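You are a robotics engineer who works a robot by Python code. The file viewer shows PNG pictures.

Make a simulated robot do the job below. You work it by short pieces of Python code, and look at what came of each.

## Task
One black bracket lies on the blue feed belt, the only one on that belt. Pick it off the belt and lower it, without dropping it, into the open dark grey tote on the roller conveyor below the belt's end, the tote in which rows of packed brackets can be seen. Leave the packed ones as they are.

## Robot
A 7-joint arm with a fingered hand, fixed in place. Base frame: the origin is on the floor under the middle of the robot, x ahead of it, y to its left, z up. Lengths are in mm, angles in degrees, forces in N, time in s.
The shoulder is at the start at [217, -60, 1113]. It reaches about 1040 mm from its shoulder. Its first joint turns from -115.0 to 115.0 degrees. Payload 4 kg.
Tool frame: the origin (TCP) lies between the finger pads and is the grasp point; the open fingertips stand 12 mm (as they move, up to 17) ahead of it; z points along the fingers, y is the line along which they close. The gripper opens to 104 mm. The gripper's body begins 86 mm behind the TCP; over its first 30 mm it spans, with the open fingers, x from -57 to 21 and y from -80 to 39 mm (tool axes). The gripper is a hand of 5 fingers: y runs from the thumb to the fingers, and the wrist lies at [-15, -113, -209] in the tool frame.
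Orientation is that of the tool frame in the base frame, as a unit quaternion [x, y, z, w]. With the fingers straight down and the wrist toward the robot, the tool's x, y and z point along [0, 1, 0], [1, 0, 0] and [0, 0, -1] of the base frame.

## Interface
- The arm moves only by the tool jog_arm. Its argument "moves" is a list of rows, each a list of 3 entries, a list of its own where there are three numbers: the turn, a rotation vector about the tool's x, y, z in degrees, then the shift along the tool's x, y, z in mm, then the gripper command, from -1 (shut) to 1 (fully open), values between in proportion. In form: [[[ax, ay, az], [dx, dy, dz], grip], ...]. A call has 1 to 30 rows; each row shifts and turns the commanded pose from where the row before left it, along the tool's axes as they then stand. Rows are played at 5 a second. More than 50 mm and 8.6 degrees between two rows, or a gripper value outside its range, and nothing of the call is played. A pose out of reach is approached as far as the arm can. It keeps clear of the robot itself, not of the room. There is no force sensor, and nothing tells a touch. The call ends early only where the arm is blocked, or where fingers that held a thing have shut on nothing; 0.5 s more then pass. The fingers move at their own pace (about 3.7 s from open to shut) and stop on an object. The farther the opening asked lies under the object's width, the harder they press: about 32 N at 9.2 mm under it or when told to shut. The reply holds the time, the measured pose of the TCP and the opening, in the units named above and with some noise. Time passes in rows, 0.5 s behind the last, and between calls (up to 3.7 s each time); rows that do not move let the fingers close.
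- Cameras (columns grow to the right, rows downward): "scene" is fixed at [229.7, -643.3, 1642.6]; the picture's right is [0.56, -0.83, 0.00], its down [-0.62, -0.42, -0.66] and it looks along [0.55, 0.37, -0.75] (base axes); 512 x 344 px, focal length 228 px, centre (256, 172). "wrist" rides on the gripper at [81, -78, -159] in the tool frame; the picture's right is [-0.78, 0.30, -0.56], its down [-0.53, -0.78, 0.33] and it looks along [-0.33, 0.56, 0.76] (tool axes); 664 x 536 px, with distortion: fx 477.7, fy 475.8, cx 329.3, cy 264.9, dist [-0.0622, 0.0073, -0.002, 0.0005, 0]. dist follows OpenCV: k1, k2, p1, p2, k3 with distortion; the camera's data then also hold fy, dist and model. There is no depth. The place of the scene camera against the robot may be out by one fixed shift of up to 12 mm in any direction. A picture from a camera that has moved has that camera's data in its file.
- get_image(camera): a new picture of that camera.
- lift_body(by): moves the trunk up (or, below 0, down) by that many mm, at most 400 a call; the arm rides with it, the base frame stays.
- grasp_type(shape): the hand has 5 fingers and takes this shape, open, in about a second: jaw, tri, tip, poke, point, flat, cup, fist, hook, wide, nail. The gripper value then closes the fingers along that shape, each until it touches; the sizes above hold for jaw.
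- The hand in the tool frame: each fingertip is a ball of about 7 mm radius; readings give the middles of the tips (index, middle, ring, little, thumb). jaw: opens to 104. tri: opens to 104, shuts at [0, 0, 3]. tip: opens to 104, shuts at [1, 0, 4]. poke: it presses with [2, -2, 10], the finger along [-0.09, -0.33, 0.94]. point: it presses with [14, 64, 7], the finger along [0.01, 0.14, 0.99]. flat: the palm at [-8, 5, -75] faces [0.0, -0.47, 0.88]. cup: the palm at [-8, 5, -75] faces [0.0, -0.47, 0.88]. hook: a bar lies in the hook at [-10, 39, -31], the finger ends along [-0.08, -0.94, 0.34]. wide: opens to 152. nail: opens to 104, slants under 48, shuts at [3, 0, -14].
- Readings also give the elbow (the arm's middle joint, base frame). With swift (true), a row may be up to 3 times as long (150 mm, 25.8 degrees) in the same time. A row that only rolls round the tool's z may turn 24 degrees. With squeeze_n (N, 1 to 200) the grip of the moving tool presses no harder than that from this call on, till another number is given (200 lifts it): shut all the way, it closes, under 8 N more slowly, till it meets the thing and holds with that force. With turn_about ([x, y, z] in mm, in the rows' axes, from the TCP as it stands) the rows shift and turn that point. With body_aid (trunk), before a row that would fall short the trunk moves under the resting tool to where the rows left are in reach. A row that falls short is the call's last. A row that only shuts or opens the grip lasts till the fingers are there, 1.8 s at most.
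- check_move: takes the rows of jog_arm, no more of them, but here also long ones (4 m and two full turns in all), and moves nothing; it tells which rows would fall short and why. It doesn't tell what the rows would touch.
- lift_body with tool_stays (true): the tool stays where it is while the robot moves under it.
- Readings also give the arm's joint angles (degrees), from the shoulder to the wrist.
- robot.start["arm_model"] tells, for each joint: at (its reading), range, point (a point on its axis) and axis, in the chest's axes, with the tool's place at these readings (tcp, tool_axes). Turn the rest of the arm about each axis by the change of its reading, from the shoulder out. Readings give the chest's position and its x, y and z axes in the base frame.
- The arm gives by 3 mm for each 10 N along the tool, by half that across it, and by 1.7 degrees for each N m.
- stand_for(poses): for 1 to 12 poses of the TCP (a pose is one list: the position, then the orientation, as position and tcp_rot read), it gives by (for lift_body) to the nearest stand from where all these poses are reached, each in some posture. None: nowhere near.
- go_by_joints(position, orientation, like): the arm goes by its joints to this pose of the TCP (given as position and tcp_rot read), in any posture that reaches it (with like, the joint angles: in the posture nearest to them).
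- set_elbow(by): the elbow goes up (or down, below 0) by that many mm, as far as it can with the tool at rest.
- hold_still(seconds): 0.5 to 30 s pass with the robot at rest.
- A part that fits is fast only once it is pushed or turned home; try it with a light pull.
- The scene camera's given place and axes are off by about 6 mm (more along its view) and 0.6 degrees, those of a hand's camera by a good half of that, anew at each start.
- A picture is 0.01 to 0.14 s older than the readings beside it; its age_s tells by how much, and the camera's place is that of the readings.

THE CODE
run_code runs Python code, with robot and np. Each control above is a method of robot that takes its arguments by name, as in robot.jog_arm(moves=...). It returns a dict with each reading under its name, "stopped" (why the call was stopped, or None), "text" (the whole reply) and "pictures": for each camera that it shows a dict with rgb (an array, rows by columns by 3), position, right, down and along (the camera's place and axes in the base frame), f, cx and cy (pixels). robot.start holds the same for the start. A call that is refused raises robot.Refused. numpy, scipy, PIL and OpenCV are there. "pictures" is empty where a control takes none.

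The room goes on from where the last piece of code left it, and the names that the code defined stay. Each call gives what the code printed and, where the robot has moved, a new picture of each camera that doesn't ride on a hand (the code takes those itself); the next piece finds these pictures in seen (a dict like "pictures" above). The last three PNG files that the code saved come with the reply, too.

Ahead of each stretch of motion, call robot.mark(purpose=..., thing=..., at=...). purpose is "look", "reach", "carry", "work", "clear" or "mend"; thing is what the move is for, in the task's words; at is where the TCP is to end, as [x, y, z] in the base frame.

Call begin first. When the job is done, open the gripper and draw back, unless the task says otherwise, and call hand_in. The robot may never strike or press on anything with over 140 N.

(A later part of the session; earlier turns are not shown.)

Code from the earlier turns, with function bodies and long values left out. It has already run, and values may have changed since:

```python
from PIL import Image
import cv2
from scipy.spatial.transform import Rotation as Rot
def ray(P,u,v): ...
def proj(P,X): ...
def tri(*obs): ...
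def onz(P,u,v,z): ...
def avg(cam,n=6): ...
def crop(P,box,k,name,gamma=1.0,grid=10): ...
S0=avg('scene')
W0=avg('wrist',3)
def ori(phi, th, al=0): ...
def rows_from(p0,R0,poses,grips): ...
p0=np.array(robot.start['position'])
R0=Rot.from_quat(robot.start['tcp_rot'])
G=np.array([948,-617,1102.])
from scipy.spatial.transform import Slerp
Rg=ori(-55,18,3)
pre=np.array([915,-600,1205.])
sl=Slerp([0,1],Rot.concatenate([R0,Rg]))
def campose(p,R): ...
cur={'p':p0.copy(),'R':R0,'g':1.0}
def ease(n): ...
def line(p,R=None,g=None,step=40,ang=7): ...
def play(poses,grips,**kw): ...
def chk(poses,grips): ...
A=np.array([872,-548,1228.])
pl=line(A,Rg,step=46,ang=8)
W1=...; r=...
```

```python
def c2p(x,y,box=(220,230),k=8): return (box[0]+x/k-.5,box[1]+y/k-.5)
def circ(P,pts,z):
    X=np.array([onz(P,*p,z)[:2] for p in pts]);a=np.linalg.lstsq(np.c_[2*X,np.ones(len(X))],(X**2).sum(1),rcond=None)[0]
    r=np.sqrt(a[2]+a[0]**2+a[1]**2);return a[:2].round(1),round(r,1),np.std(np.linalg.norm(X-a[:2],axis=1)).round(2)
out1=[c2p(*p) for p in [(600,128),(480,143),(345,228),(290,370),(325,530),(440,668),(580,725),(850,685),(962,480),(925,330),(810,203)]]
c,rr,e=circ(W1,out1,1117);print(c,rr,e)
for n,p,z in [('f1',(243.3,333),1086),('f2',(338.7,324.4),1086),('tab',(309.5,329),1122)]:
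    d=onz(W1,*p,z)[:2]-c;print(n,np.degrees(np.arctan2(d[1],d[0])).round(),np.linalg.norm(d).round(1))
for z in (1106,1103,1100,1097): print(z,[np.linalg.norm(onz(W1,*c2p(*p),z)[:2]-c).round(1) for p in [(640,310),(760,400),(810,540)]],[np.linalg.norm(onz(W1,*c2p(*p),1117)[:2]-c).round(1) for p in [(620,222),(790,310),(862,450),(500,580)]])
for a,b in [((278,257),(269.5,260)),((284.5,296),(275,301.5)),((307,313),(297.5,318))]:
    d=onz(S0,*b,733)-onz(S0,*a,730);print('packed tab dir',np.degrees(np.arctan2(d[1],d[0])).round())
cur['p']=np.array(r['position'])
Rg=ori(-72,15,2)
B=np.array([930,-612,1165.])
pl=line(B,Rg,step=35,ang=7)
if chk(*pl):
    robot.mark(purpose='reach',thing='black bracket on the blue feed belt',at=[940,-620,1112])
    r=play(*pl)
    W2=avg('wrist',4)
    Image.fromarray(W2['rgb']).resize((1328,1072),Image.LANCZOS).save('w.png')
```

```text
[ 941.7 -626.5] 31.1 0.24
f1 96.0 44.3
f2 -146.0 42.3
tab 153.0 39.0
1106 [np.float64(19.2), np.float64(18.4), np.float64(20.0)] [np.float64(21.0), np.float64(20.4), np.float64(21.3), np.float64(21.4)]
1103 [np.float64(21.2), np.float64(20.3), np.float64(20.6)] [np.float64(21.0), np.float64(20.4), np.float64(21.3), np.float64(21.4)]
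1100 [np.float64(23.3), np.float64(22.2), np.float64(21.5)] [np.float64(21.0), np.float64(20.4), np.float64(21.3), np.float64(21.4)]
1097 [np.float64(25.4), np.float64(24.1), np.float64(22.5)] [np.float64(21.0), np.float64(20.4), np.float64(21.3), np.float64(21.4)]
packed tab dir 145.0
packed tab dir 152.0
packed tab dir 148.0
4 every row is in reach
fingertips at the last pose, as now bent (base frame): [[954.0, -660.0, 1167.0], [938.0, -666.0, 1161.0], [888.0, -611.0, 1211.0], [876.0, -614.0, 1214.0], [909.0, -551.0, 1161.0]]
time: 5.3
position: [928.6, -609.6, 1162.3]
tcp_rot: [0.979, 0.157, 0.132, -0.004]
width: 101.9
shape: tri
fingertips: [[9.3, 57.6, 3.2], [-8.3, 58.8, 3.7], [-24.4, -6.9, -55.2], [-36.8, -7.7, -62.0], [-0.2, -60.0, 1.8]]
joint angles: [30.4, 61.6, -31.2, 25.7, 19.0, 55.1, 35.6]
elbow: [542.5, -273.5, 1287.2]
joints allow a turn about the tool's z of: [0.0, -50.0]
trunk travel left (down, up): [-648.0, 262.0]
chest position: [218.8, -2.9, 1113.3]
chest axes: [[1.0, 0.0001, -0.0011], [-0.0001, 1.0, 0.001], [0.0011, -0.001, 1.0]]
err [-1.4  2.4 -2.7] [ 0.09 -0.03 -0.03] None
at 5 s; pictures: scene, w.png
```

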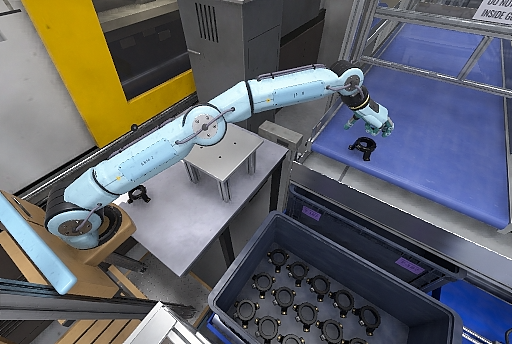

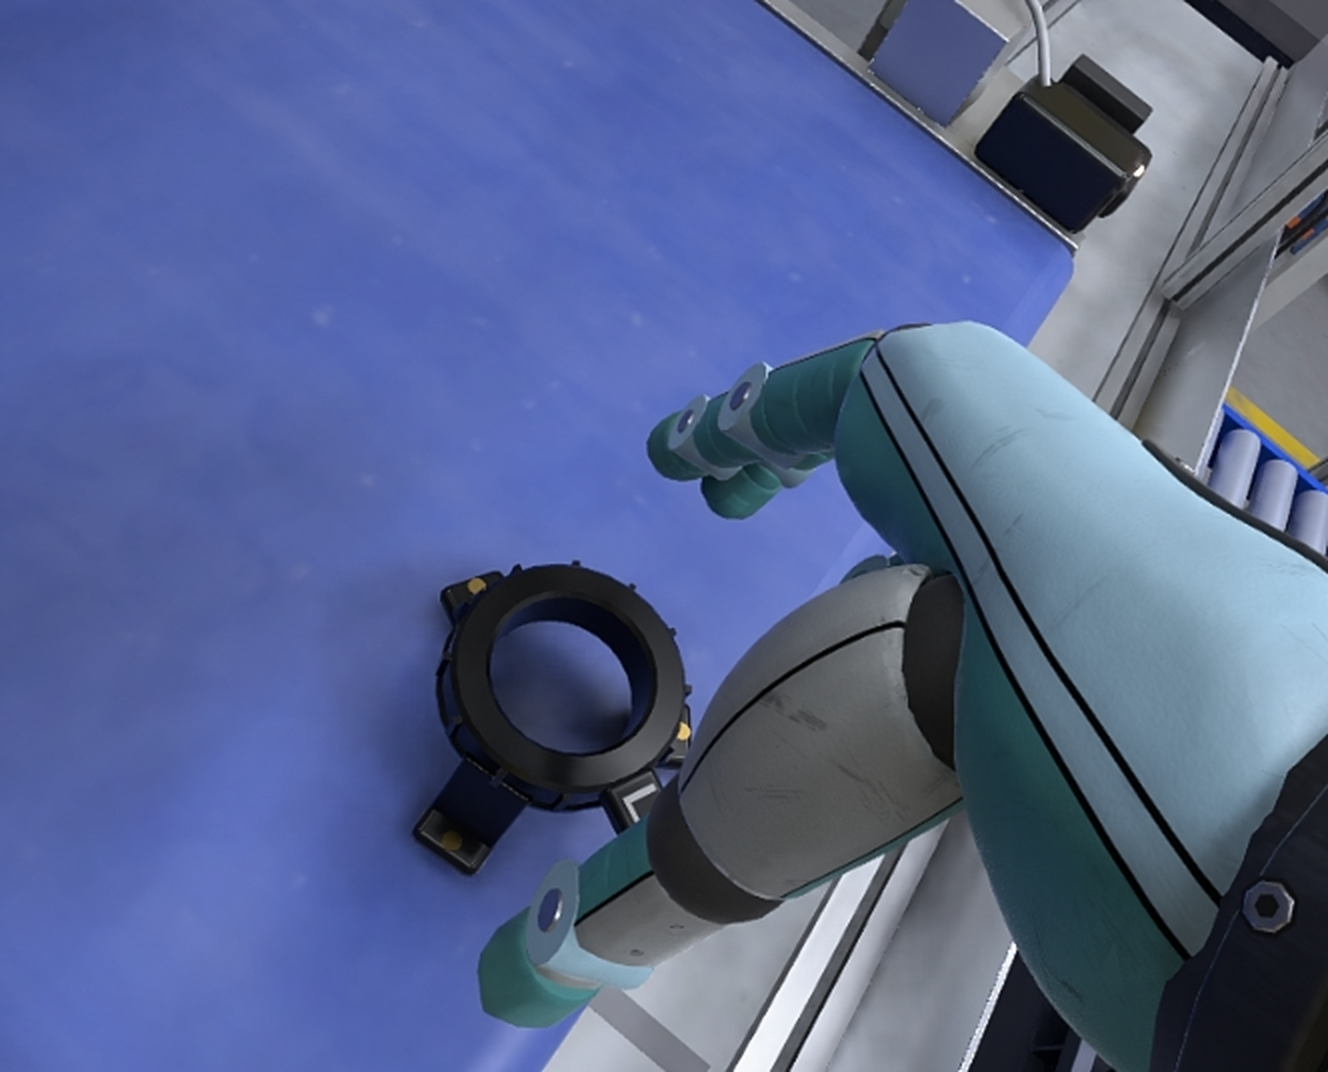

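```python
crop(W2,(195,270,355,445),7,'a.png',.5,10)
# camera-in-tool as given
Rc0=np.stack([W0['right'],W0['down'],W0['along']],1);Rct=R0.inv().as_matrix()@Rc0;tct=R0.inv().apply(W0['position']-p0);print(tct)
def toolpose(P):
    R=Rot.from_matrix(np.stack([P['right'],P['down'],P['along']],1)@np.linalg.inv(Rct));return P['position']-R.apply(tct),R
print(toolpose(W1)[0],toolpose(W2)[0])
def gold(P,u,v,w=7):
    u=int(round(u));v=int(round(v));a=P['rgb'][v-w:v+w+1,u-w:u+w+1].astype(float);m=np.clip(a[...,0]-a[...,2]-15,0,None)
    yy,xx=np.mgrid[v-w:v+w+1,u-w:u+w+1];return ((m*xx).sum()/m.sum(),(m*yy).sum()/m.sum())
print('f1',tri((W1,*gold(W1,243,333)),(W2,*gold(W2,226,420))))
print('f2',tri((W1,*gold(W1,339,324)),(W2,*gold(W2,342,366))))
print('spot',tri((W1,250,158),(W2,160.5,157.5)))
print('spot2',tri((W1,250,214),(W2,183,239.5)))
print('tips',proj(W2,toolpose(W2)[0]+toolpose(W2)[1].apply(r['fingertips']))*2)
```

```text
[  81.3         -80.44805242 -158.27305792]
[ 872.4294321  -554.41868835 1229.3564275 ] [ 927.22129013 -612.22207601 1163.16914122]
f1 (array([ 940.3, -587.6, 1073.8]), [0.5, 0.5])
f2 (array([ 908.8, -657.4, 1075. ]), [0.7, 0.7])
spot (array([1091.7, -691.2, 1070.1]), [0.3, 0.3])
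spot2 (array([1036. , -656.3, 1067.6]), [0.4, 0.4])
tips [[ 686.96146456  466.9656669 ]
 [ 742.98844693  504.52967221]
 [ 942.20723033  735.84583913]
 [1024.70323926  767.2324574 ]
 [ 542.26521279 1001.97351712]]
at 5 s; pictures: a.png
```

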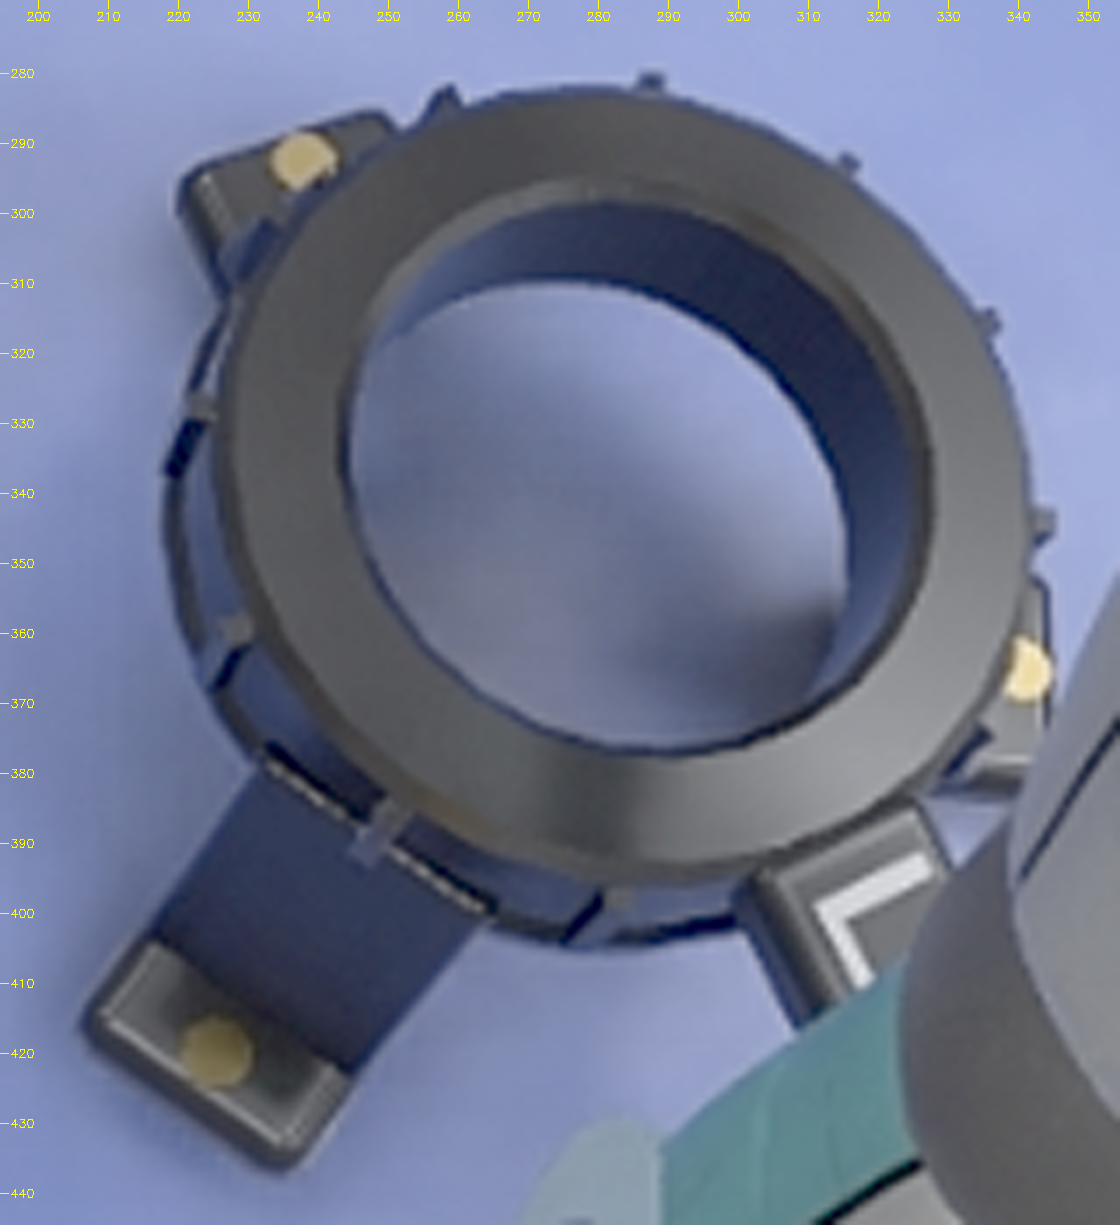

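```python
for i in range(4):
    q=robot.get_image(camera='wrist');P=q['pictures']['wrist'];print({k:v for k,v in q.items() if k not in('pictures',)},P['position'],P['along'],np.round(gold(P,226,420),2))
pm=np.array(r['position']);Rm=Rot.from_quat(r['tcp_rot'])
print('cam in tool',Rm.inv().apply(W2['position']-pm))
out2=[c2p(*p,box=(195,270),k=7) for p in [(570,86),(400,130),(275,230),(212,420),(250,620),(420,820),(640,888),(900,800),(1033,520),(1000,350),(900,200),(750,115)]]
for z in (1100,1104,1108,1112,1116): print(z,circ(W1,out1,z),circ(W2,out2,z))
for a,b in [((560,120),(447,97)),((734,155),(650,80)),((878,259),(848,162)),((962,407),(990,322)),((356,602),(235,628)),((516,716),(390,820)),((277,442),(200,407))]:
    print(tri((W1,*c2p(*a)),(W2,*c2p(*b,box=(195,270),k=7))))
im=cv2.resize(W2['rgb'],None,fx=4,fy=4,interpolation=cv2.INTER_CUBIC)
for t in np.array(r['fingertips'])[[0,1,4]]:
    X=pm+Rm.apply(t);uv=proj(W2,X)[0];d=(X-W2['position'])@W2['along']
    cv2.circle(im,tuple(((uv+.5)*4).astype(int).tolist()),int(7*477/d*4),(255,0,0),1)
Image.fromarray(np.hstack([im[700:1100,1200:1700],im[1700:2100,900:1400]])).resize((1500,600)).save('a.png')
```

```text
{'stopped': None, 'text': 'taken', 'taken': ''} [ 936.4 -518.8 1334.4] [ 0.0603 -0.5936 -0.8024] [224.84 421.04]
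{'stopped': None, 'text': 'taken', 'taken': ''} [ 936.4 -518.8 1334.4] [ 0.0603 -0.5936 -0.8024] [224.94 420.99]
{'stopped': None, 'text': 'taken', 'taken': ''} [ 936.4 -518.8 1334.4] [ 0.0603 -0.5936 -0.8024] [224.87 420.89]
{'stopped': None, 'text': 'taken', 'taken': ''} [ 936.4 -518.8 1334.4] [ 0.0603 -0.5936 -0.8024] [224.94 420.85]
cam in tool [  79.61861254  -78.1362306  -159.62298082]
1100 (array([ 947.6, -636.1]), np.float64(33.0), np.float64(0.26)) (array([ 945.2, -636.8]), np.float64(33.2), np.float64(0.37))
1104 (array([ 946.2, -633.8]), np.float64(32.5), np.float64(0.24)) (array([ 945.1, -634.8]), np.float64(32.7), np.float64(0.37))
1108 (array([ 944.8, -631.6]), np.float64(32.1), np.float64(0.25)) (array([ 944.9, -632.7]), np.float64(32.1), np.float64(0.36))
1112 (array([ 943.4, -629.3]), np.float64(31.6), np.float64(0.25)) (array([ 944.8, -630.7]), np.float64(31.5), np.float64(0.35))
1116 (array([ 942.1, -627. ]), np.float64(31.2), np.float64(0.24)) (array([ 944.6, -628.7]), np.float64(31.0), np.float64(0.34))
(array([ 974.8, -644.6, 1109.1]), [0.5, 0.5])
(array([ 964.7, -659.1, 1107.1]), [0.3, 0.3])
(array([ 948.5, -665.4, 1106.8]), [0.5, 0.5])
(array([ 931.4, -662.8, 1106.3]), [0.4, 0.4])
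(array([ 964.8, -629. , 1038.4]), [1.0, 1.0])
(array([ 940.1, -621.1, 1061.5]), [5.5, 5.5])
(array([ 980.8, -632.9, 1049.2]), [4.3, 4.3])
at 5 s; pictures: a.png
```

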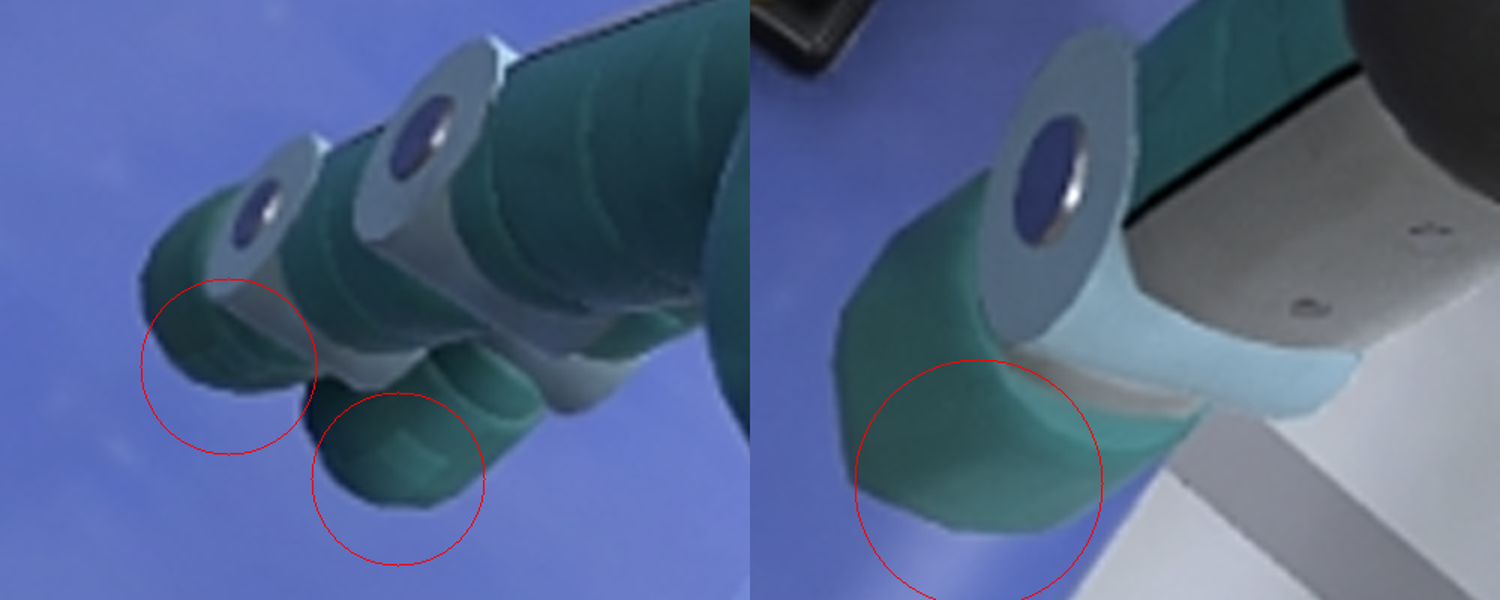

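```python
from scipy.optimize import least_squares
def corr(P,e):
    Q=dict(P);M=np.stack([P['right'],P['down'],P['along']],1)
    Q['position']=P['position']+M@e[:3];M2=M@Rot.from_rotvec(np.radians(e[3:6])).as_matrix()
    Q['right'],Q['down'],Q['along']=M2.T;return Q
cams={'S':S0,'W0':W0,'W1':W1,'W2':W2}
b2=dict(box=(195,270),k=7)
s3=lambda a,b:(a/3-.33,b/3-.33); w2=lambda a,b:(a/2-.25,b/2-.25)
pts={'f1':{'S':(350.2,146),'W1':gold(W1,243,333),'W2':gold(W2,226,420)},
'f2':{'S':(366.8,158.4),'W1':gold(W1,339,324),'W2':c2p(1022,670,**b2)},
'spot':{'S':s3(1169,408),'W1':(250,158),'W2':(160.5,157.5)},
'spot2':{'W1':(250,214),'W2':(183,239.5)},
'pc':{'S':s3(789,423),'W0':w2(366,524)},'pn':{'S':s3(669,541),'W0':w2(75,1033)},'ph':{'S':s3(704,430),'W0':w2(132,567)},'ph2':{'S':s3(660,471),'W0':w2(2,750)},
'bl':{'S':s3(800,361),'W0':w2(408,378)},'br':{'S':s3(909,404),'W0':w2(660,547)},
'led':{'W1':w2(1227,331),'W2':w2(1138,171)},'cube':{'W1':w2(1114,204),'W2':w2(1008,42)},
}
for i,(a,b) in enumerate([((560,120),(447,97)),((734,155),(650,80)),((878,259),(848,162)),((962,407),(990,322)),((356,602),(390,820)),((516,716),(618,897)),((277,442),(235,628))]):
    pts['rib%d'%i]={'W1':c2p(*a),'W2':c2p(*b,**b2)}
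tipsX=pm+Rm.apply(np.array(r['fingertips'])[[0,1,4]])
tipsUV=proj(W2,tipsX)-np.array([[1,11],[1,10],[3,13]])
def BA(cams,pts,verbose=True):
    names=list(pts);X0=np.array([tri(*[(cams[c],*uv) for c,uv in pts[n].items()])[0] for n in names])
    def cc(x): return {k:corr(P,x[:6] if k=='S' else x[6:12]) for k,P in cams.items()}
    def f(x):
        C=cc(x);X=x[12:].reshape(-1,3);o=[x[:3]/7,x[3:6]/.5,x[6:9]/3,x[9:12]/.3,((proj(C['W2'],tipsX)-tipsUV)/1.5).ravel()]
        for n,Xi in zip(names,X):
            for c,uv in pts[n].items(): o.append((proj(C[c],Xi)[0]-uv)/(.6 if c=='S' else 1.))
        return np.concatenate(o)
    s=least_squares(f,np.r_[np.zeros(12),X0.ravel()],loss='soft_l1')
    X=dict(zip(names,s.x[12:].reshape(-1,3).round(1)))
    if verbose:
        print(s.x[:12].round(2),s.cost)
        for n in X:print(n,X[n])
    return cc(s.x),X,s.x[:12]
C,X,E=BA(cams,pts)
for z in (1100,1104,1108,1112): print(z,circ(C['W1'],out1,z),circ(C['W2'],out2,z),onz(C['S'],365.3,142.8,z))
```

```text
[-1.02  7.23 -6.72 -0.54  0.29 -0.05  0.65  4.65  0.71 -0.07  0.01 -0.04] 4.93570229221675
f1 [ 936.5 -586.4 1069.5]
f2 [ 905.2 -656.9 1070. ]
spot [1090.8 -692.7 1062.1]
spot2 [1033.2 -656.1 1062. ]
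pc [ 823.4 -276.9 1023.9]
pn [ 564.1 -278.6 1033. ]
ph [ 738.7 -196.4 1032.1]
ph2 [ 645.8 -197.3 1032.2]
bl [ 879.6 -252.1 1078.8]
br [ 878.9 -416.4 1081.9]
led [  888.8 -1106.8  1097.1]
cube [  989.4 -1067.8  1123.4]
rib0 [ 971.4 -644.1 1104.3]
rib1 [ 961.2 -658.6 1102.3]
rib2 [ 944.8 -664.9 1102.2]
rib3 [ 927.6 -662.2 1102. ]
rib4 [ 937.6 -597.5 1104.2]
rib5 [ 921.9 -604.6 1102.9]
rib6 [ 954.9 -601.1 1102.7]
1100 (array([ 942.4, -633.3]), np.float64(32.6), np.float64(0.24)) (array([ 941.4, -633.2]), np.float64(32.8), np.float64(0.38)) [ 944.1 -628.4 1100. ]
1104 (array([ 941. , -631.1]), np.float64(32.2), np.float64(0.25)) (array([ 941.2, -631.2]), np.float64(32.3), np.float64(0.36)) [ 938.8 -628.5 1104. ]
1108 (array([ 939.6, -628.8]), np.float64(31.7), np.float64(0.22)) (array([ 941.1, -629.2]), np.float64(31.7), np.float64(0.35)) [ 933.5 -628.6 1108. ]
1112 (array([ 938.3, -626.5]), np.float64(31.3), np.float64(0.24)) (array([ 940.9, -627.2]), np.float64(31.1), np.float64(0.34)) [ 928.1 -628.8 1112. ]
at 5 s; pictures: none, as the robot has not moved
```

```python
cur['p']=pm.copy()
G=np.array([940.5,-631.3,1100.5])
ps=[np.array([934,-619,1152.]),np.array([939.5,-629,1136.]),np.array([940.5,-631.3,1120.]),np.array([940.5,-631.3,1108.]),G]
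pl=([(p,Rg) for p in ps],[1,.95,.88,.8,.72])
if chk(*pl):
    robot.mark(purpose='reach',thing='black bracket on the blue feed belt',at=G.tolist())
    r=play(*pl,squeeze_n=20)
    W3=avg('wrist',4)
    Image.fromarray(W3['rgb']).resize((1328,1072),Image.LANCZOS).save('w.png')
    print(W3['position']-W2['position'], G-pm)
    S3=avg('scene',3);crop(S3,(320,95,410,175),12,'a.png',.7,10)
```

```text
5 would fall short: row 2 (row 2: the arm is stretched; short by 16.0 mm and 0.0 degrees; another posture of the arm reaches the last pose; with body_aid the robot looks for a place from which the rows are in reach)
fingertips at the last pose, as now bent (base frame): [[966.0, -681.0, 1105.0], [950.0, -688.0, 1099.0], [900.0, -633.0, 1150.0], [888.0, -636.0, 1153.0], [922.0, -572.0, 1099.0]]
at 5 s; pictures: scene
```

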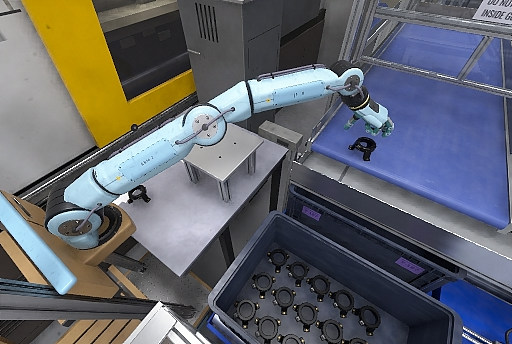

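```python
SH=np.array([218,-62,1113.5])
wd=lambda p,R:round(float(np.linalg.norm(np.array(p)+R.apply([-15,-113,-209])-SH)),1)
print('now',wd(pm,Rg),[wd(p,Rg) for p in ps])
ps=[np.array([931,-615,1151.]),np.array([935,-622,1135.]),np.array([938.5,-628,1119.]),np.array([940.3,-631,1107.]),G]
for o in [(-72,15,2),(-72,18,3),(-72,20,4),(-72,17,5),(-74,22,4)]:
    R=ori(*o);sl=Slerp([0,1],Rot.concatenate([Rg,R]))
    pl=([(p,sl(t)) for p,t in zip(ps,[.3,.7,1,1,1])],[1,1,.95,.85,.72])
    print(o,[wd(*q) for q in pl[0]]);chk(*pl)
```

```text
now 797.4 [803.9, 809.4, 807.4, 804.5, 802.8]
(-72, 15, 2) [799.0, 801.6, 803.7, 804.0, 802.8]
5 every row is in reach
fingertips at the last pose, as now bent (base frame): [[966.0, -682.0, 1105.0], [950.0, -688.0, 1099.0], [900.0, -633.0, 1150.0], [888.0, -636.0, 1152.0], [921.0, -572.0, 1099.0]]
(-72, 18, 3) [796.0, 794.8, 794.1, 794.4, 793.3]
5 every row is in reach
fingertips at the last pose, as now bent (base frame): [[966.0, -682.0, 1106.0], [951.0, -688.0, 1100.0], [898.0, -633.0, 1147.0], [886.0, -636.0, 1150.0], [922.0, -572.0, 1098.0]]
(-72, 20, 4) [793.7, 789.6, 786.8, 787.2, 786.1]
5 every row is in reach
fingertips at the last pose, as now bent (base frame): [[966.0, -682.0, 1108.0], [951.0, -688.0, 1101.0], [896.0, -633.0, 1146.0], [884.0, -636.0, 1148.0], [922.0, -572.0, 1097.0]]
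(-72, 17, 5) [794.7, 791.9, 789.9, 790.3, 789.2]
5 every row is in reach
fingertips at the last pose, as now bent (base frame): [[966.0, -682.0, 1108.0], [951.0, -688.0, 1102.0], [898.0, -631.0, 1148.0], [886.0, -634.0, 1150.0], [922.0, -573.0, 1096.0]]
(-74, 22, 4) [792.4, 786.6, 782.5, 782.9, 781.8]
5 every row is in reach
fingertips at the last pose, as now bent (base frame): [[965.0, -682.0, 1108.0], [949.0, -688.0, 1100.0], [895.0, -632.0, 1144.0], [882.0, -634.0, 1146.0], [924.0, -572.0, 1097.0]]
at 5 s; pictures: scene
```

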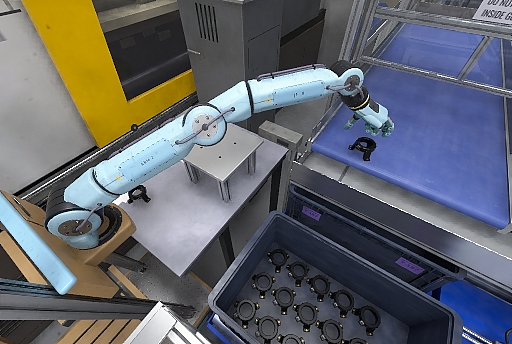

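```python
Rg2=ori(-72,18,2.5);sl=Slerp([0,1],Rot.concatenate([Rg,Rg2]))
G=np.array([940,-631.3,1100.]);ps[-1]=G;ps[-2]=np.array([939.8,-631,1107.])
pl=([(p,sl(t)) for p,t in zip(ps,[.3,.7,1,1,1])],[1,1,.95,.85,.72])
if chk(*pl):
    robot.mark(purpose='reach',thing='black bracket on the blue feed belt',at=G.tolist())
    r=play(*pl,squeeze_n=20)
    W3=avg('wrist',4)
    Image.fromarray(W3['rgb']).resize((1328,1072),Image.LANCZOS).save('w.png')
    print(toolpose(W3)[0]-toolpose(W2)[0], G-pm)
    S3=avg('scene',3);crop(S3,(320,95,410,175),12,'a.png',.7,10)
```

```text
5 every row is in reach
fingertips at the last pose, as now bent (base frame): [[966.0, -682.0, 1105.0], [950.0, -688.0, 1099.0], [897.0, -633.0, 1147.0], [885.0, -636.0, 1149.0], [921.0, -572.0, 1098.0]]
time: 7.0
position: [938.8, -631.1, 1100.0]
tcp_rot: [0.975, 0.158, 0.16, -0.003]
width: 89.1
shape: tri
fingertips: [[8.8, 52.0, 4.0], [-9.3, 51.7, 4.4], [-24.4, -6.9, -55.2], [-36.8, -7.7, -62.0], [0.2, -53.3, 2.6]]
joint angles: [31.2, 64.6, -29.0, 30.0, 20.7, 46.0, 34.9]
elbow: [547.6, -282.2, 1265.8]
joints allow a turn about the tool's z of: [10.0, -50.0]
trunk travel left (down, up): [-648.0, 262.0]
chest position: [218.8, -3.0, 1113.3]
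chest axes: [[1.0, 0.0, -0.0011], [0.0, 1.0, 0.0011], [0.0011, -0.0011, 1.0]]
err [-1.2  0.2  0. ] [ 0.02 -0.24  0.01] None
[ 11.37510994 -20.85439788 -63.45763433] [ 11.4 -21.7 -62.3]
at 7 s; pictures: scene, w.png, a.png
```

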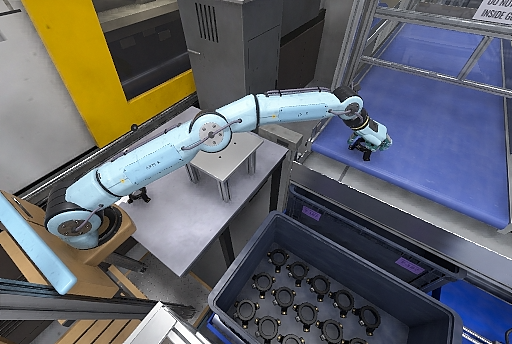

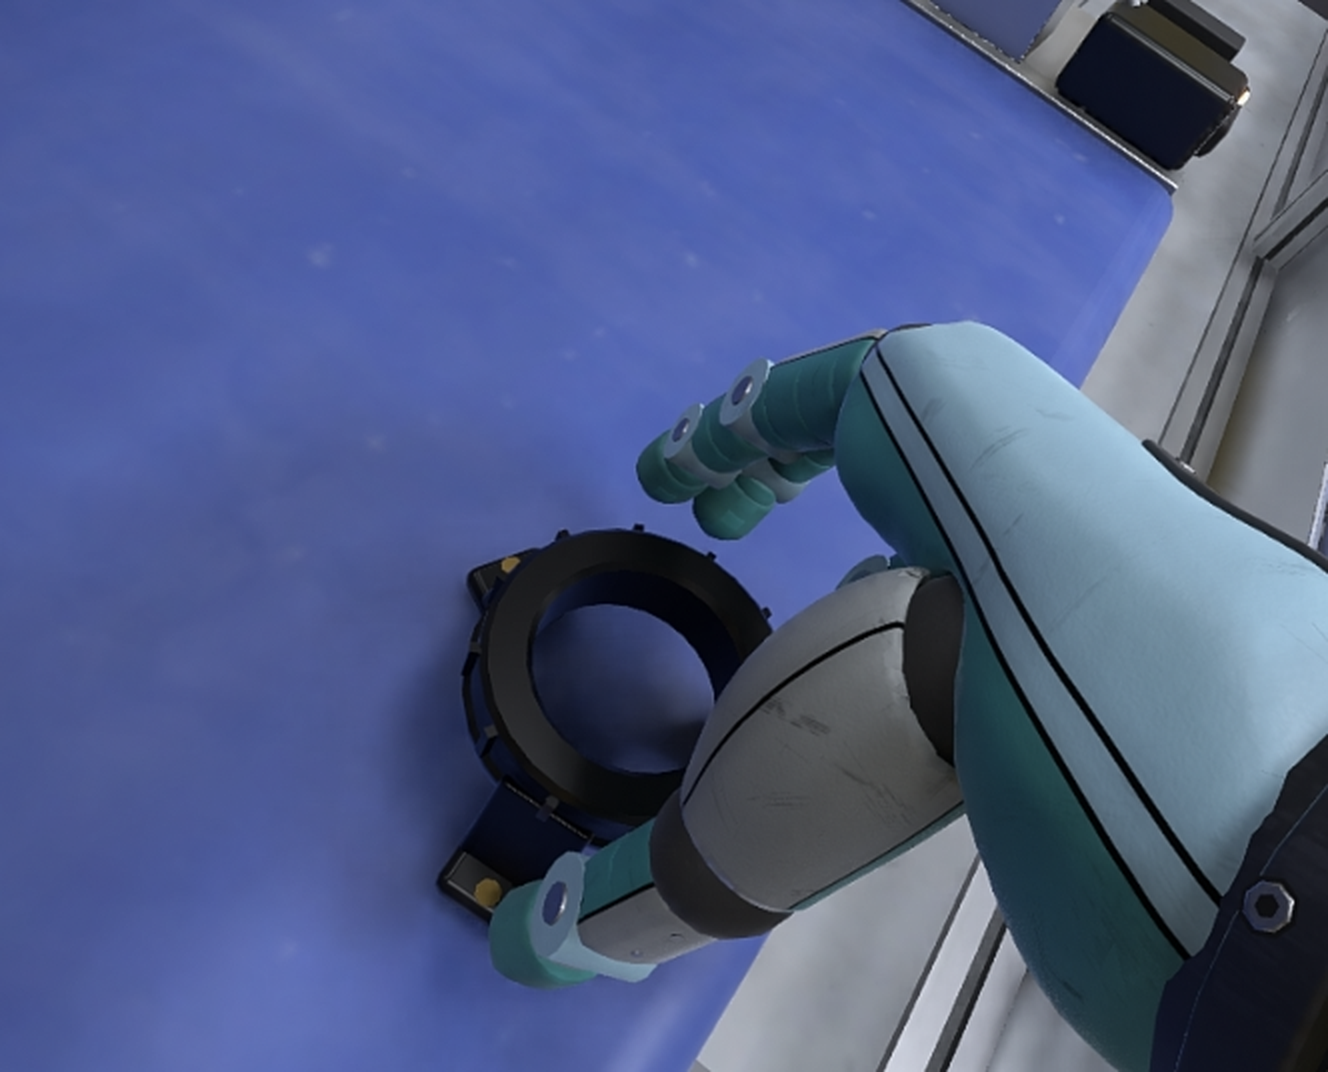

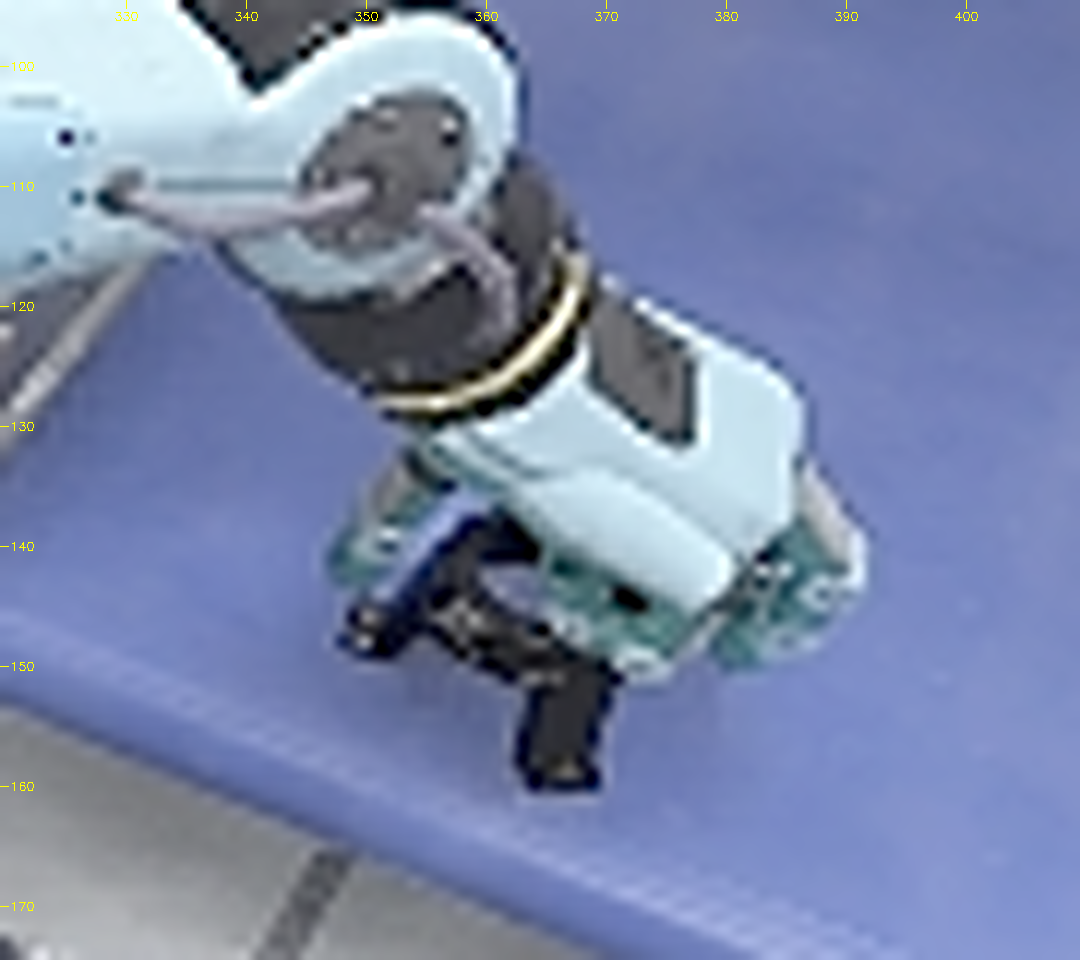

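```python
cams['W3']=W3
for n,uv in {'f1':gold(W3,244,446),'spot':w2(319,255),'spot2':w2(375,442),'led':w2(1243,97),'rib0':w2(563,534),'rib1':w2(639,527),'rib2':w2(712,555),'rib3':w2(767,612),'rib4':w2(551,803),'rib6':w2(491,732)}.items(): pts[n]['W3']=uv
C,X,E=BA(cams,pts)
p3=np.array(r['position']);R3=Rot.from_quat(r['tcp_rot'])
T=p3+R3.apply(np.array(r['fingertips'])[[0,1,4]]);print(T.round(1),proj(C['S'],T).round(1))
out3=[w2(*p) for p in [(615,530),(545,549),(497,600),(481,660),(500,735),(560,800),(630,824),(690,548),(750,600)]]
for z in (1100,1102,1104,1106,1108): print(z,circ(C['W1'],out1,z),circ(C['W2'],out2,z),circ(C['W3'],out3,z))
```

```text
[-0.81  8.   -6.19 -0.61  0.31  0.21 -0.25  3.32  0.48 -0.43  0.25 -0.15] 9.91385774023491
f1 [ 936.5 -588.2 1065. ]
f2 [ 904.2 -658.4 1067. ]
spot [1092.6 -696.1 1056.1]
spot2 [1034.  -658.8 1056.5]
pc [ 822.7 -279.1 1022.8]
pn [ 563.1 -279.9 1033. ]
ph [ 738.  -198.2 1031.4]
ph2 [ 645.1 -198.8 1031.9]
bl [ 879.6 -254.1 1077. ]
br [ 878.3 -418.9 1080.8]
led [  886.9 -1113.8  1094. ]
cube [  988.7 -1073.3  1120.4]
rib0 [ 971.4 -645.7 1100.9]
rib1 [ 960.8 -660.  1099.9]
rib2 [ 944.5 -666.3 1099.9]
rib3 [ 927.1 -663.7 1099.6]
rib4 [ 937.5 -598.8 1101.3]
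rib5 [ 921.4 -605.3 1100.9]
rib6 [ 954.5 -602.  1100.7]
[[ 964.  -677.6 1101.3]
 [ 947.8 -682.8 1095.2]
 [ 923.3 -580.3 1095.2]] [[381.  143.6]
 [380.6 148.1]
 [349.4 141. ]]
1100 (array([ 941.2, -633.3]), np.float64(32.6), np.float64(0.22)) (array([ 941. , -633.1]), np.float64(32.8), np.float64(0.35)) (array([ 940.9, -632.9]), np.float64(32.0), np.float64(0.24))
1102 (array([ 940.5, -632.1]), np.float64(32.4), np.float64(0.21)) (array([ 940.9, -632.1]), np.float64(32.6), np.float64(0.37)) (array([ 940.8, -631.8]), np.float64(31.6), np.float64(0.22))
1104 (array([ 939.9, -631. ]), np.float64(32.1), np.float64(0.22)) (array([ 940.9, -631.1]), np.float64(32.3), np.float64(0.36)) (array([ 940.8, -630.6]), np.float64(31.2), np.float64(0.22))
1106 (array([ 939.2, -629.8]), np.float64(31.9), np.float64(0.22)) (array([ 940.8, -630.1]), np.float64(32.0), np.float64(0.36)) (array([ 940.7, -629.5]), np.float64(30.8), np.float64(0.22))
1108 (array([ 938.6, -628.8]), np.float64(31.7), np.float64(0.21)) (array([ 940.8, -629.1]), np.float64(31.7), np.float64(0.36)) (array([ 940.7, -628.4]), np.float64(30.5), np.float64(0.21))
at 7 s; pictures: none, as the robot has not moved
```

```python
from scipy.ndimage import map_coordinates
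crop(W3,(210,250,400,470),6,'a.png',.5,10)
def edges(P,c,z,rad,angs,sign):
    B_=P['rgb'][...,2].astype(float);o=[]
    for a in np.radians(angs):
        rs=np.linspace(rad-3.5,rad+3.5,57)[::sign]
        uv=proj(P,np.c_[c[0]+rs*np.cos(a),c[1]+rs*np.sin(a),np.full(57,z)])
        v=map_coordinates(B_,[uv[:,1],uv[:,0]],order=1);h=(v[:6].mean()+v[-6:].mean())/2
        if v[-6:].mean()-v[:6].mean()<25: continue
        i=np.argmax(v>h);t=(h-v[i-1])/(v[i]-v[i-1]);o.append(uv[i-1]+t*(uv[i]-uv[i-1]))
    return o
c=np.array([941,-633.])
oa=np.concatenate([np.arange(-8,9,2)+m for m in(-39,-69,-99)]);ia=np.arange(50,150,5)
ED={k:(edges(C[k],c,1100,32.3,oa,1),edges(C[k],c,1100,22,ia,-1)) for k in('W1','W2','W3')}
for z in (1090,1094,1098,1102,1106):
    o=[]
    for k in ED:
        A_=np.array([onz(C[k],*p,z)[:2] for p in ED[k][0]]);B_=np.array([onz(C[k],*p,z)[:2] for p in ED[k][1]])
        s=least_squares(lambda x:np.r_[np.linalg.norm(A_-x[:2],axis=1)-x[2],np.linalg.norm(B_-x[:2],axis=1)-x[2]*.68],[941,-633,32])
        o.append((s.x.round(2).tolist(),round(float(np.std(s.fun)),2)))
    print(z,o)
f3={'W2':c2p(303,160,**b2),'W3':gold(W3,255,282)}
print('f3',tri(*[(C[k],*v) for k,v in f3.items()]))
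for n in('f1','spot','spot2','rib0','rib1','rib2','rib4'):
    print(n,[tri((C[a],*pts[n][a]),(C[b],*pts[n][b])) for a,b in(('W1','W2'),('W2','W3'),('W1','W3'))])
crop(S3,(340,130,395,162),22,'b.png',.8,5)
```

```text
1090 [([944.37, -638.63, 33.64], 0.13), ([941.12, -637.81, 34.02], 0.1), ([941.25, -638.29, 34.4], 0.16)]
1094 [([943.04, -636.36, 33.21], 0.13), ([941.0, -635.82, 33.47], 0.09), ([941.12, -636.09, 33.63], 0.15)]
1098 [([941.71, -634.1, 32.78], 0.13), ([940.91, -633.81, 32.9], 0.09), ([941.04, -633.85, 32.88], 0.16)]
1102 [([940.38, -631.85, 32.33], 0.13), ([940.8, -631.82, 32.35], 0.09), ([940.91, -631.64, 32.11], 0.15)]
1106 [([939.06, -629.57, 31.91], 0.13), ([940.69, -629.83, 31.78], 0.09), ([940.85, -629.41, 31.35], 0.15)]
f3 (array([ 980.8, -646.9, 1073.8]), [0.1, 0.1])
f1 [(array([ 935.9, -586.6, 1068.3]), [0.2, 0.2]), (array([ 936.4, -606.1,  993.5]), [0.1, 0.1]), (array([ 936.7, -588.4, 1064.8]), [0.3, 0.3])]
spot [(array([1093.5, -696.8, 1055.4]), [0.3, 0.3]), (array([1095.9, -699.6, 1050.9]), [0.2, 0.2]), (array([1096.6, -700.3, 1050.6]), [0.4, 0.4])]
spot2 [(array([1034.1, -658.3, 1057.4]), [0.2, 0.2]), (array([1036. , -661.4, 1051.7]), [0.4, 0.4]), (array([1030.1, -654.6, 1064.4]), [0.0, 0.0])]
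rib0 [(array([ 971.5, -645.6, 1101.3]), [0.1, 0.1]), (array([ 972.3, -648.4, 1096.2]), [0.0, 0.0]), (array([ 971.1, -645. , 1102.2]), [0.2, 0.2])]
rib1 [(array([ 961.1, -660.3, 1099.6]), [0.2, 0.2]), (array([ 960.9, -660.2, 1099.4]), [0.2, 0.2]), (array([ 960.6, -659.6, 1100.6]), [0.1, 0.1])]
rib2 [(array([ 944.5, -666.4, 1099.8]), [0.0, 0.0]), (array([ 944.4, -665.8, 1100.7]), [0.0, 0.0]), (array([ 944.4, -666.2, 1100.1]), [0.1, 0.1])]
rib4 [(array([ 937.3, -598.3, 1102.1]), [0.3, 0.3]), (array([ 937.4, -594.3, 1113.4]), [0.3, 0.3]), (array([ 937.6, -599. , 1101.1]), [0.0, 0.0])]
at 7 s; pictures: a.png, b.png
```

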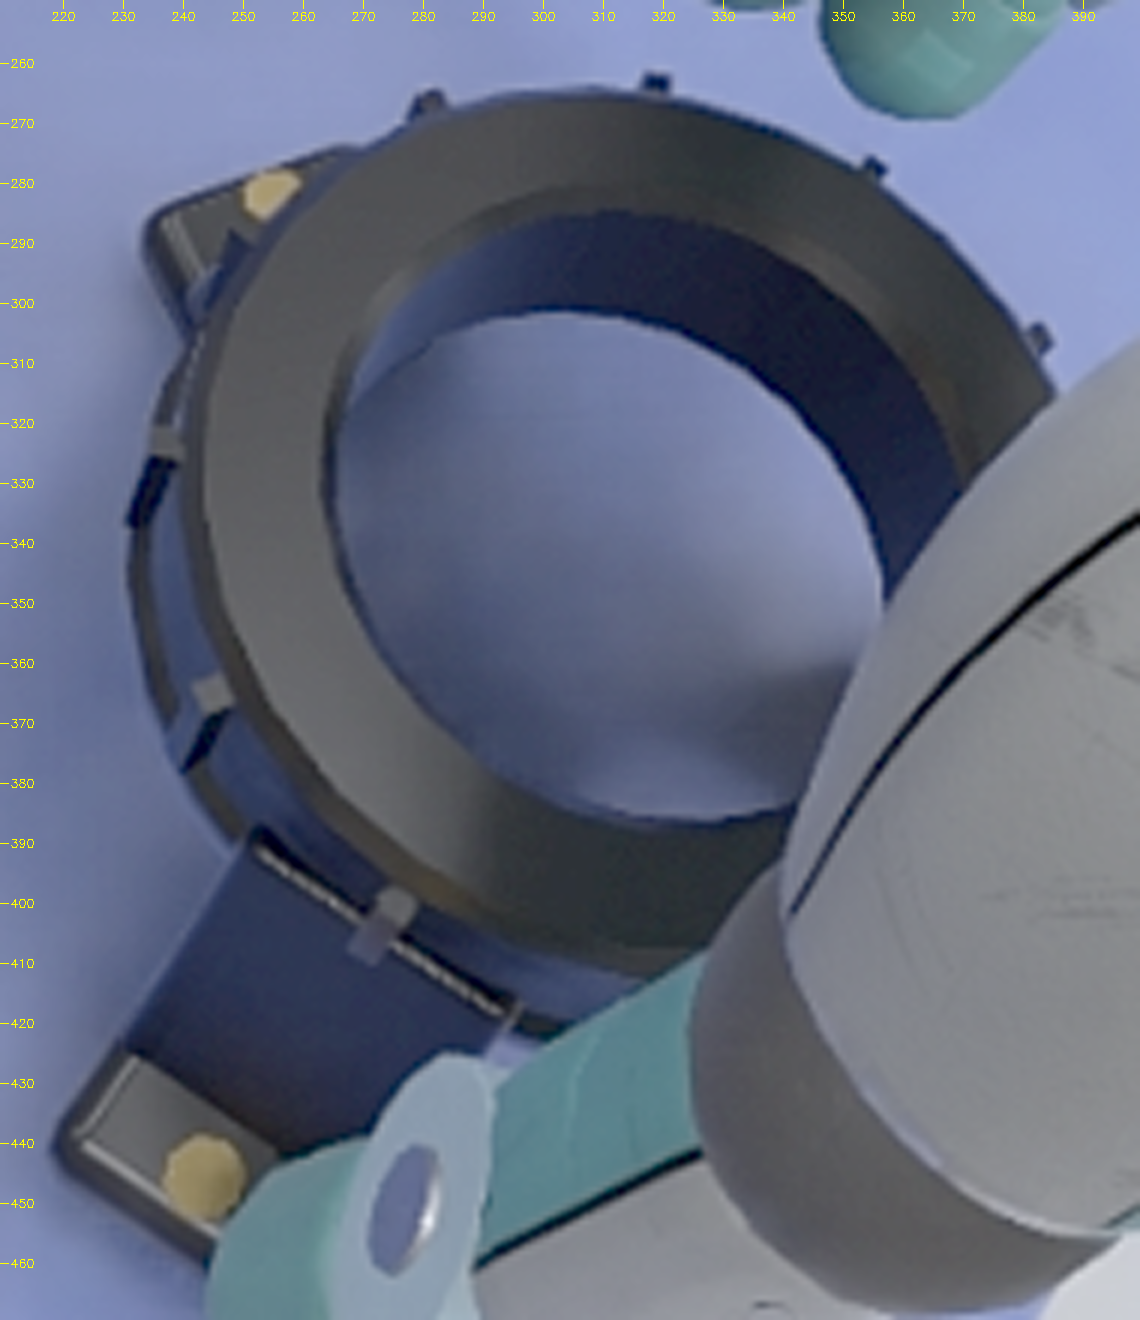

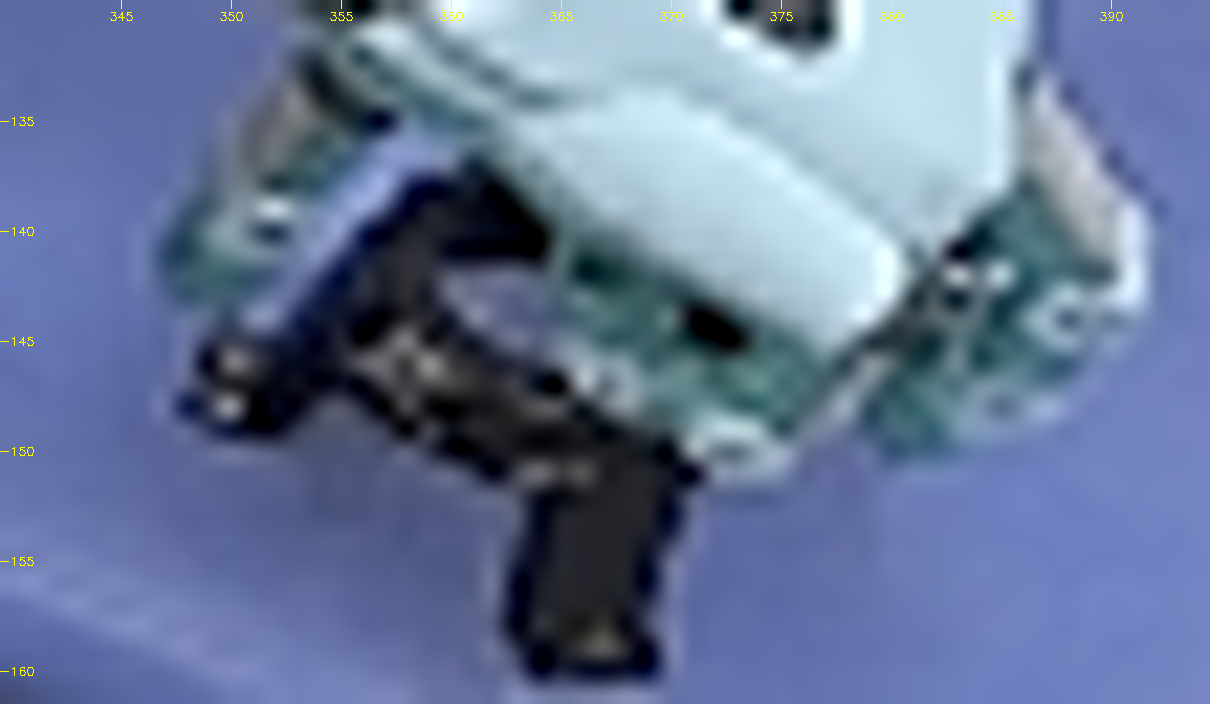

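```python
G2=G+[1.2,-2.4,-4.0]
pl=([(G2,Rg2)]*3,[.6,-1,-1])
if chk(*pl):
    robot.mark(purpose='reach',thing='black bracket on the blue feed belt',at=G2.tolist())
    r=play(*pl,squeeze_n=20)
    W4=avg('wrist',3)
    Image.fromarray(W4['rgb']).resize((1328,1072),Image.LANCZOS).save('w.png')
    S4=avg('scene',3);crop(S4,(340,130,395,162),22,'b.png',.8,5)
```

```text
3 every row is in reach
fingertips at the last pose, as now bent (base frame): [[965.0, -677.0, 1100.0], [949.0, -684.0, 1095.0], [898.0, -636.0, 1143.0], [886.0, -639.0, 1145.0], [925.0, -581.0, 1094.0]]
time: 10.2
position: [940.3, -634.0, 1097.7]
tcp_rot: [0.975, 0.156, 0.157, -0.003]
width: 62.5
shape: tri
fingertips: [[9.8, 39.4, 3.7], [-9.3, 35.8, 3.6], [-25.5, -5.9, -65.8], [-36.9, -6.4, -70.3], [0.3, -41.2, 2.9]]
joint angles: [31.5, 65.2, -29.0, 29.0, 20.7, 46.2, 35.0]
elbow: [548.0, -283.5, 1259.7]
joints allow a turn about the tool's z of: [0.0, -50.0]
trunk travel left (down, up): [-648.0, 262.0]
chest position: [218.8, -3.0, 1113.3]
chest axes: [[1.0, 0.0, -0.0011], [0.0, 1.0, 0.0011], [0.0011, -0.0011, 1.0]]
err [-0.9 -0.3  1.7] [-0.    0.1  -0.21] None
at 10 s; pictures: scene, w.png, b.png
```

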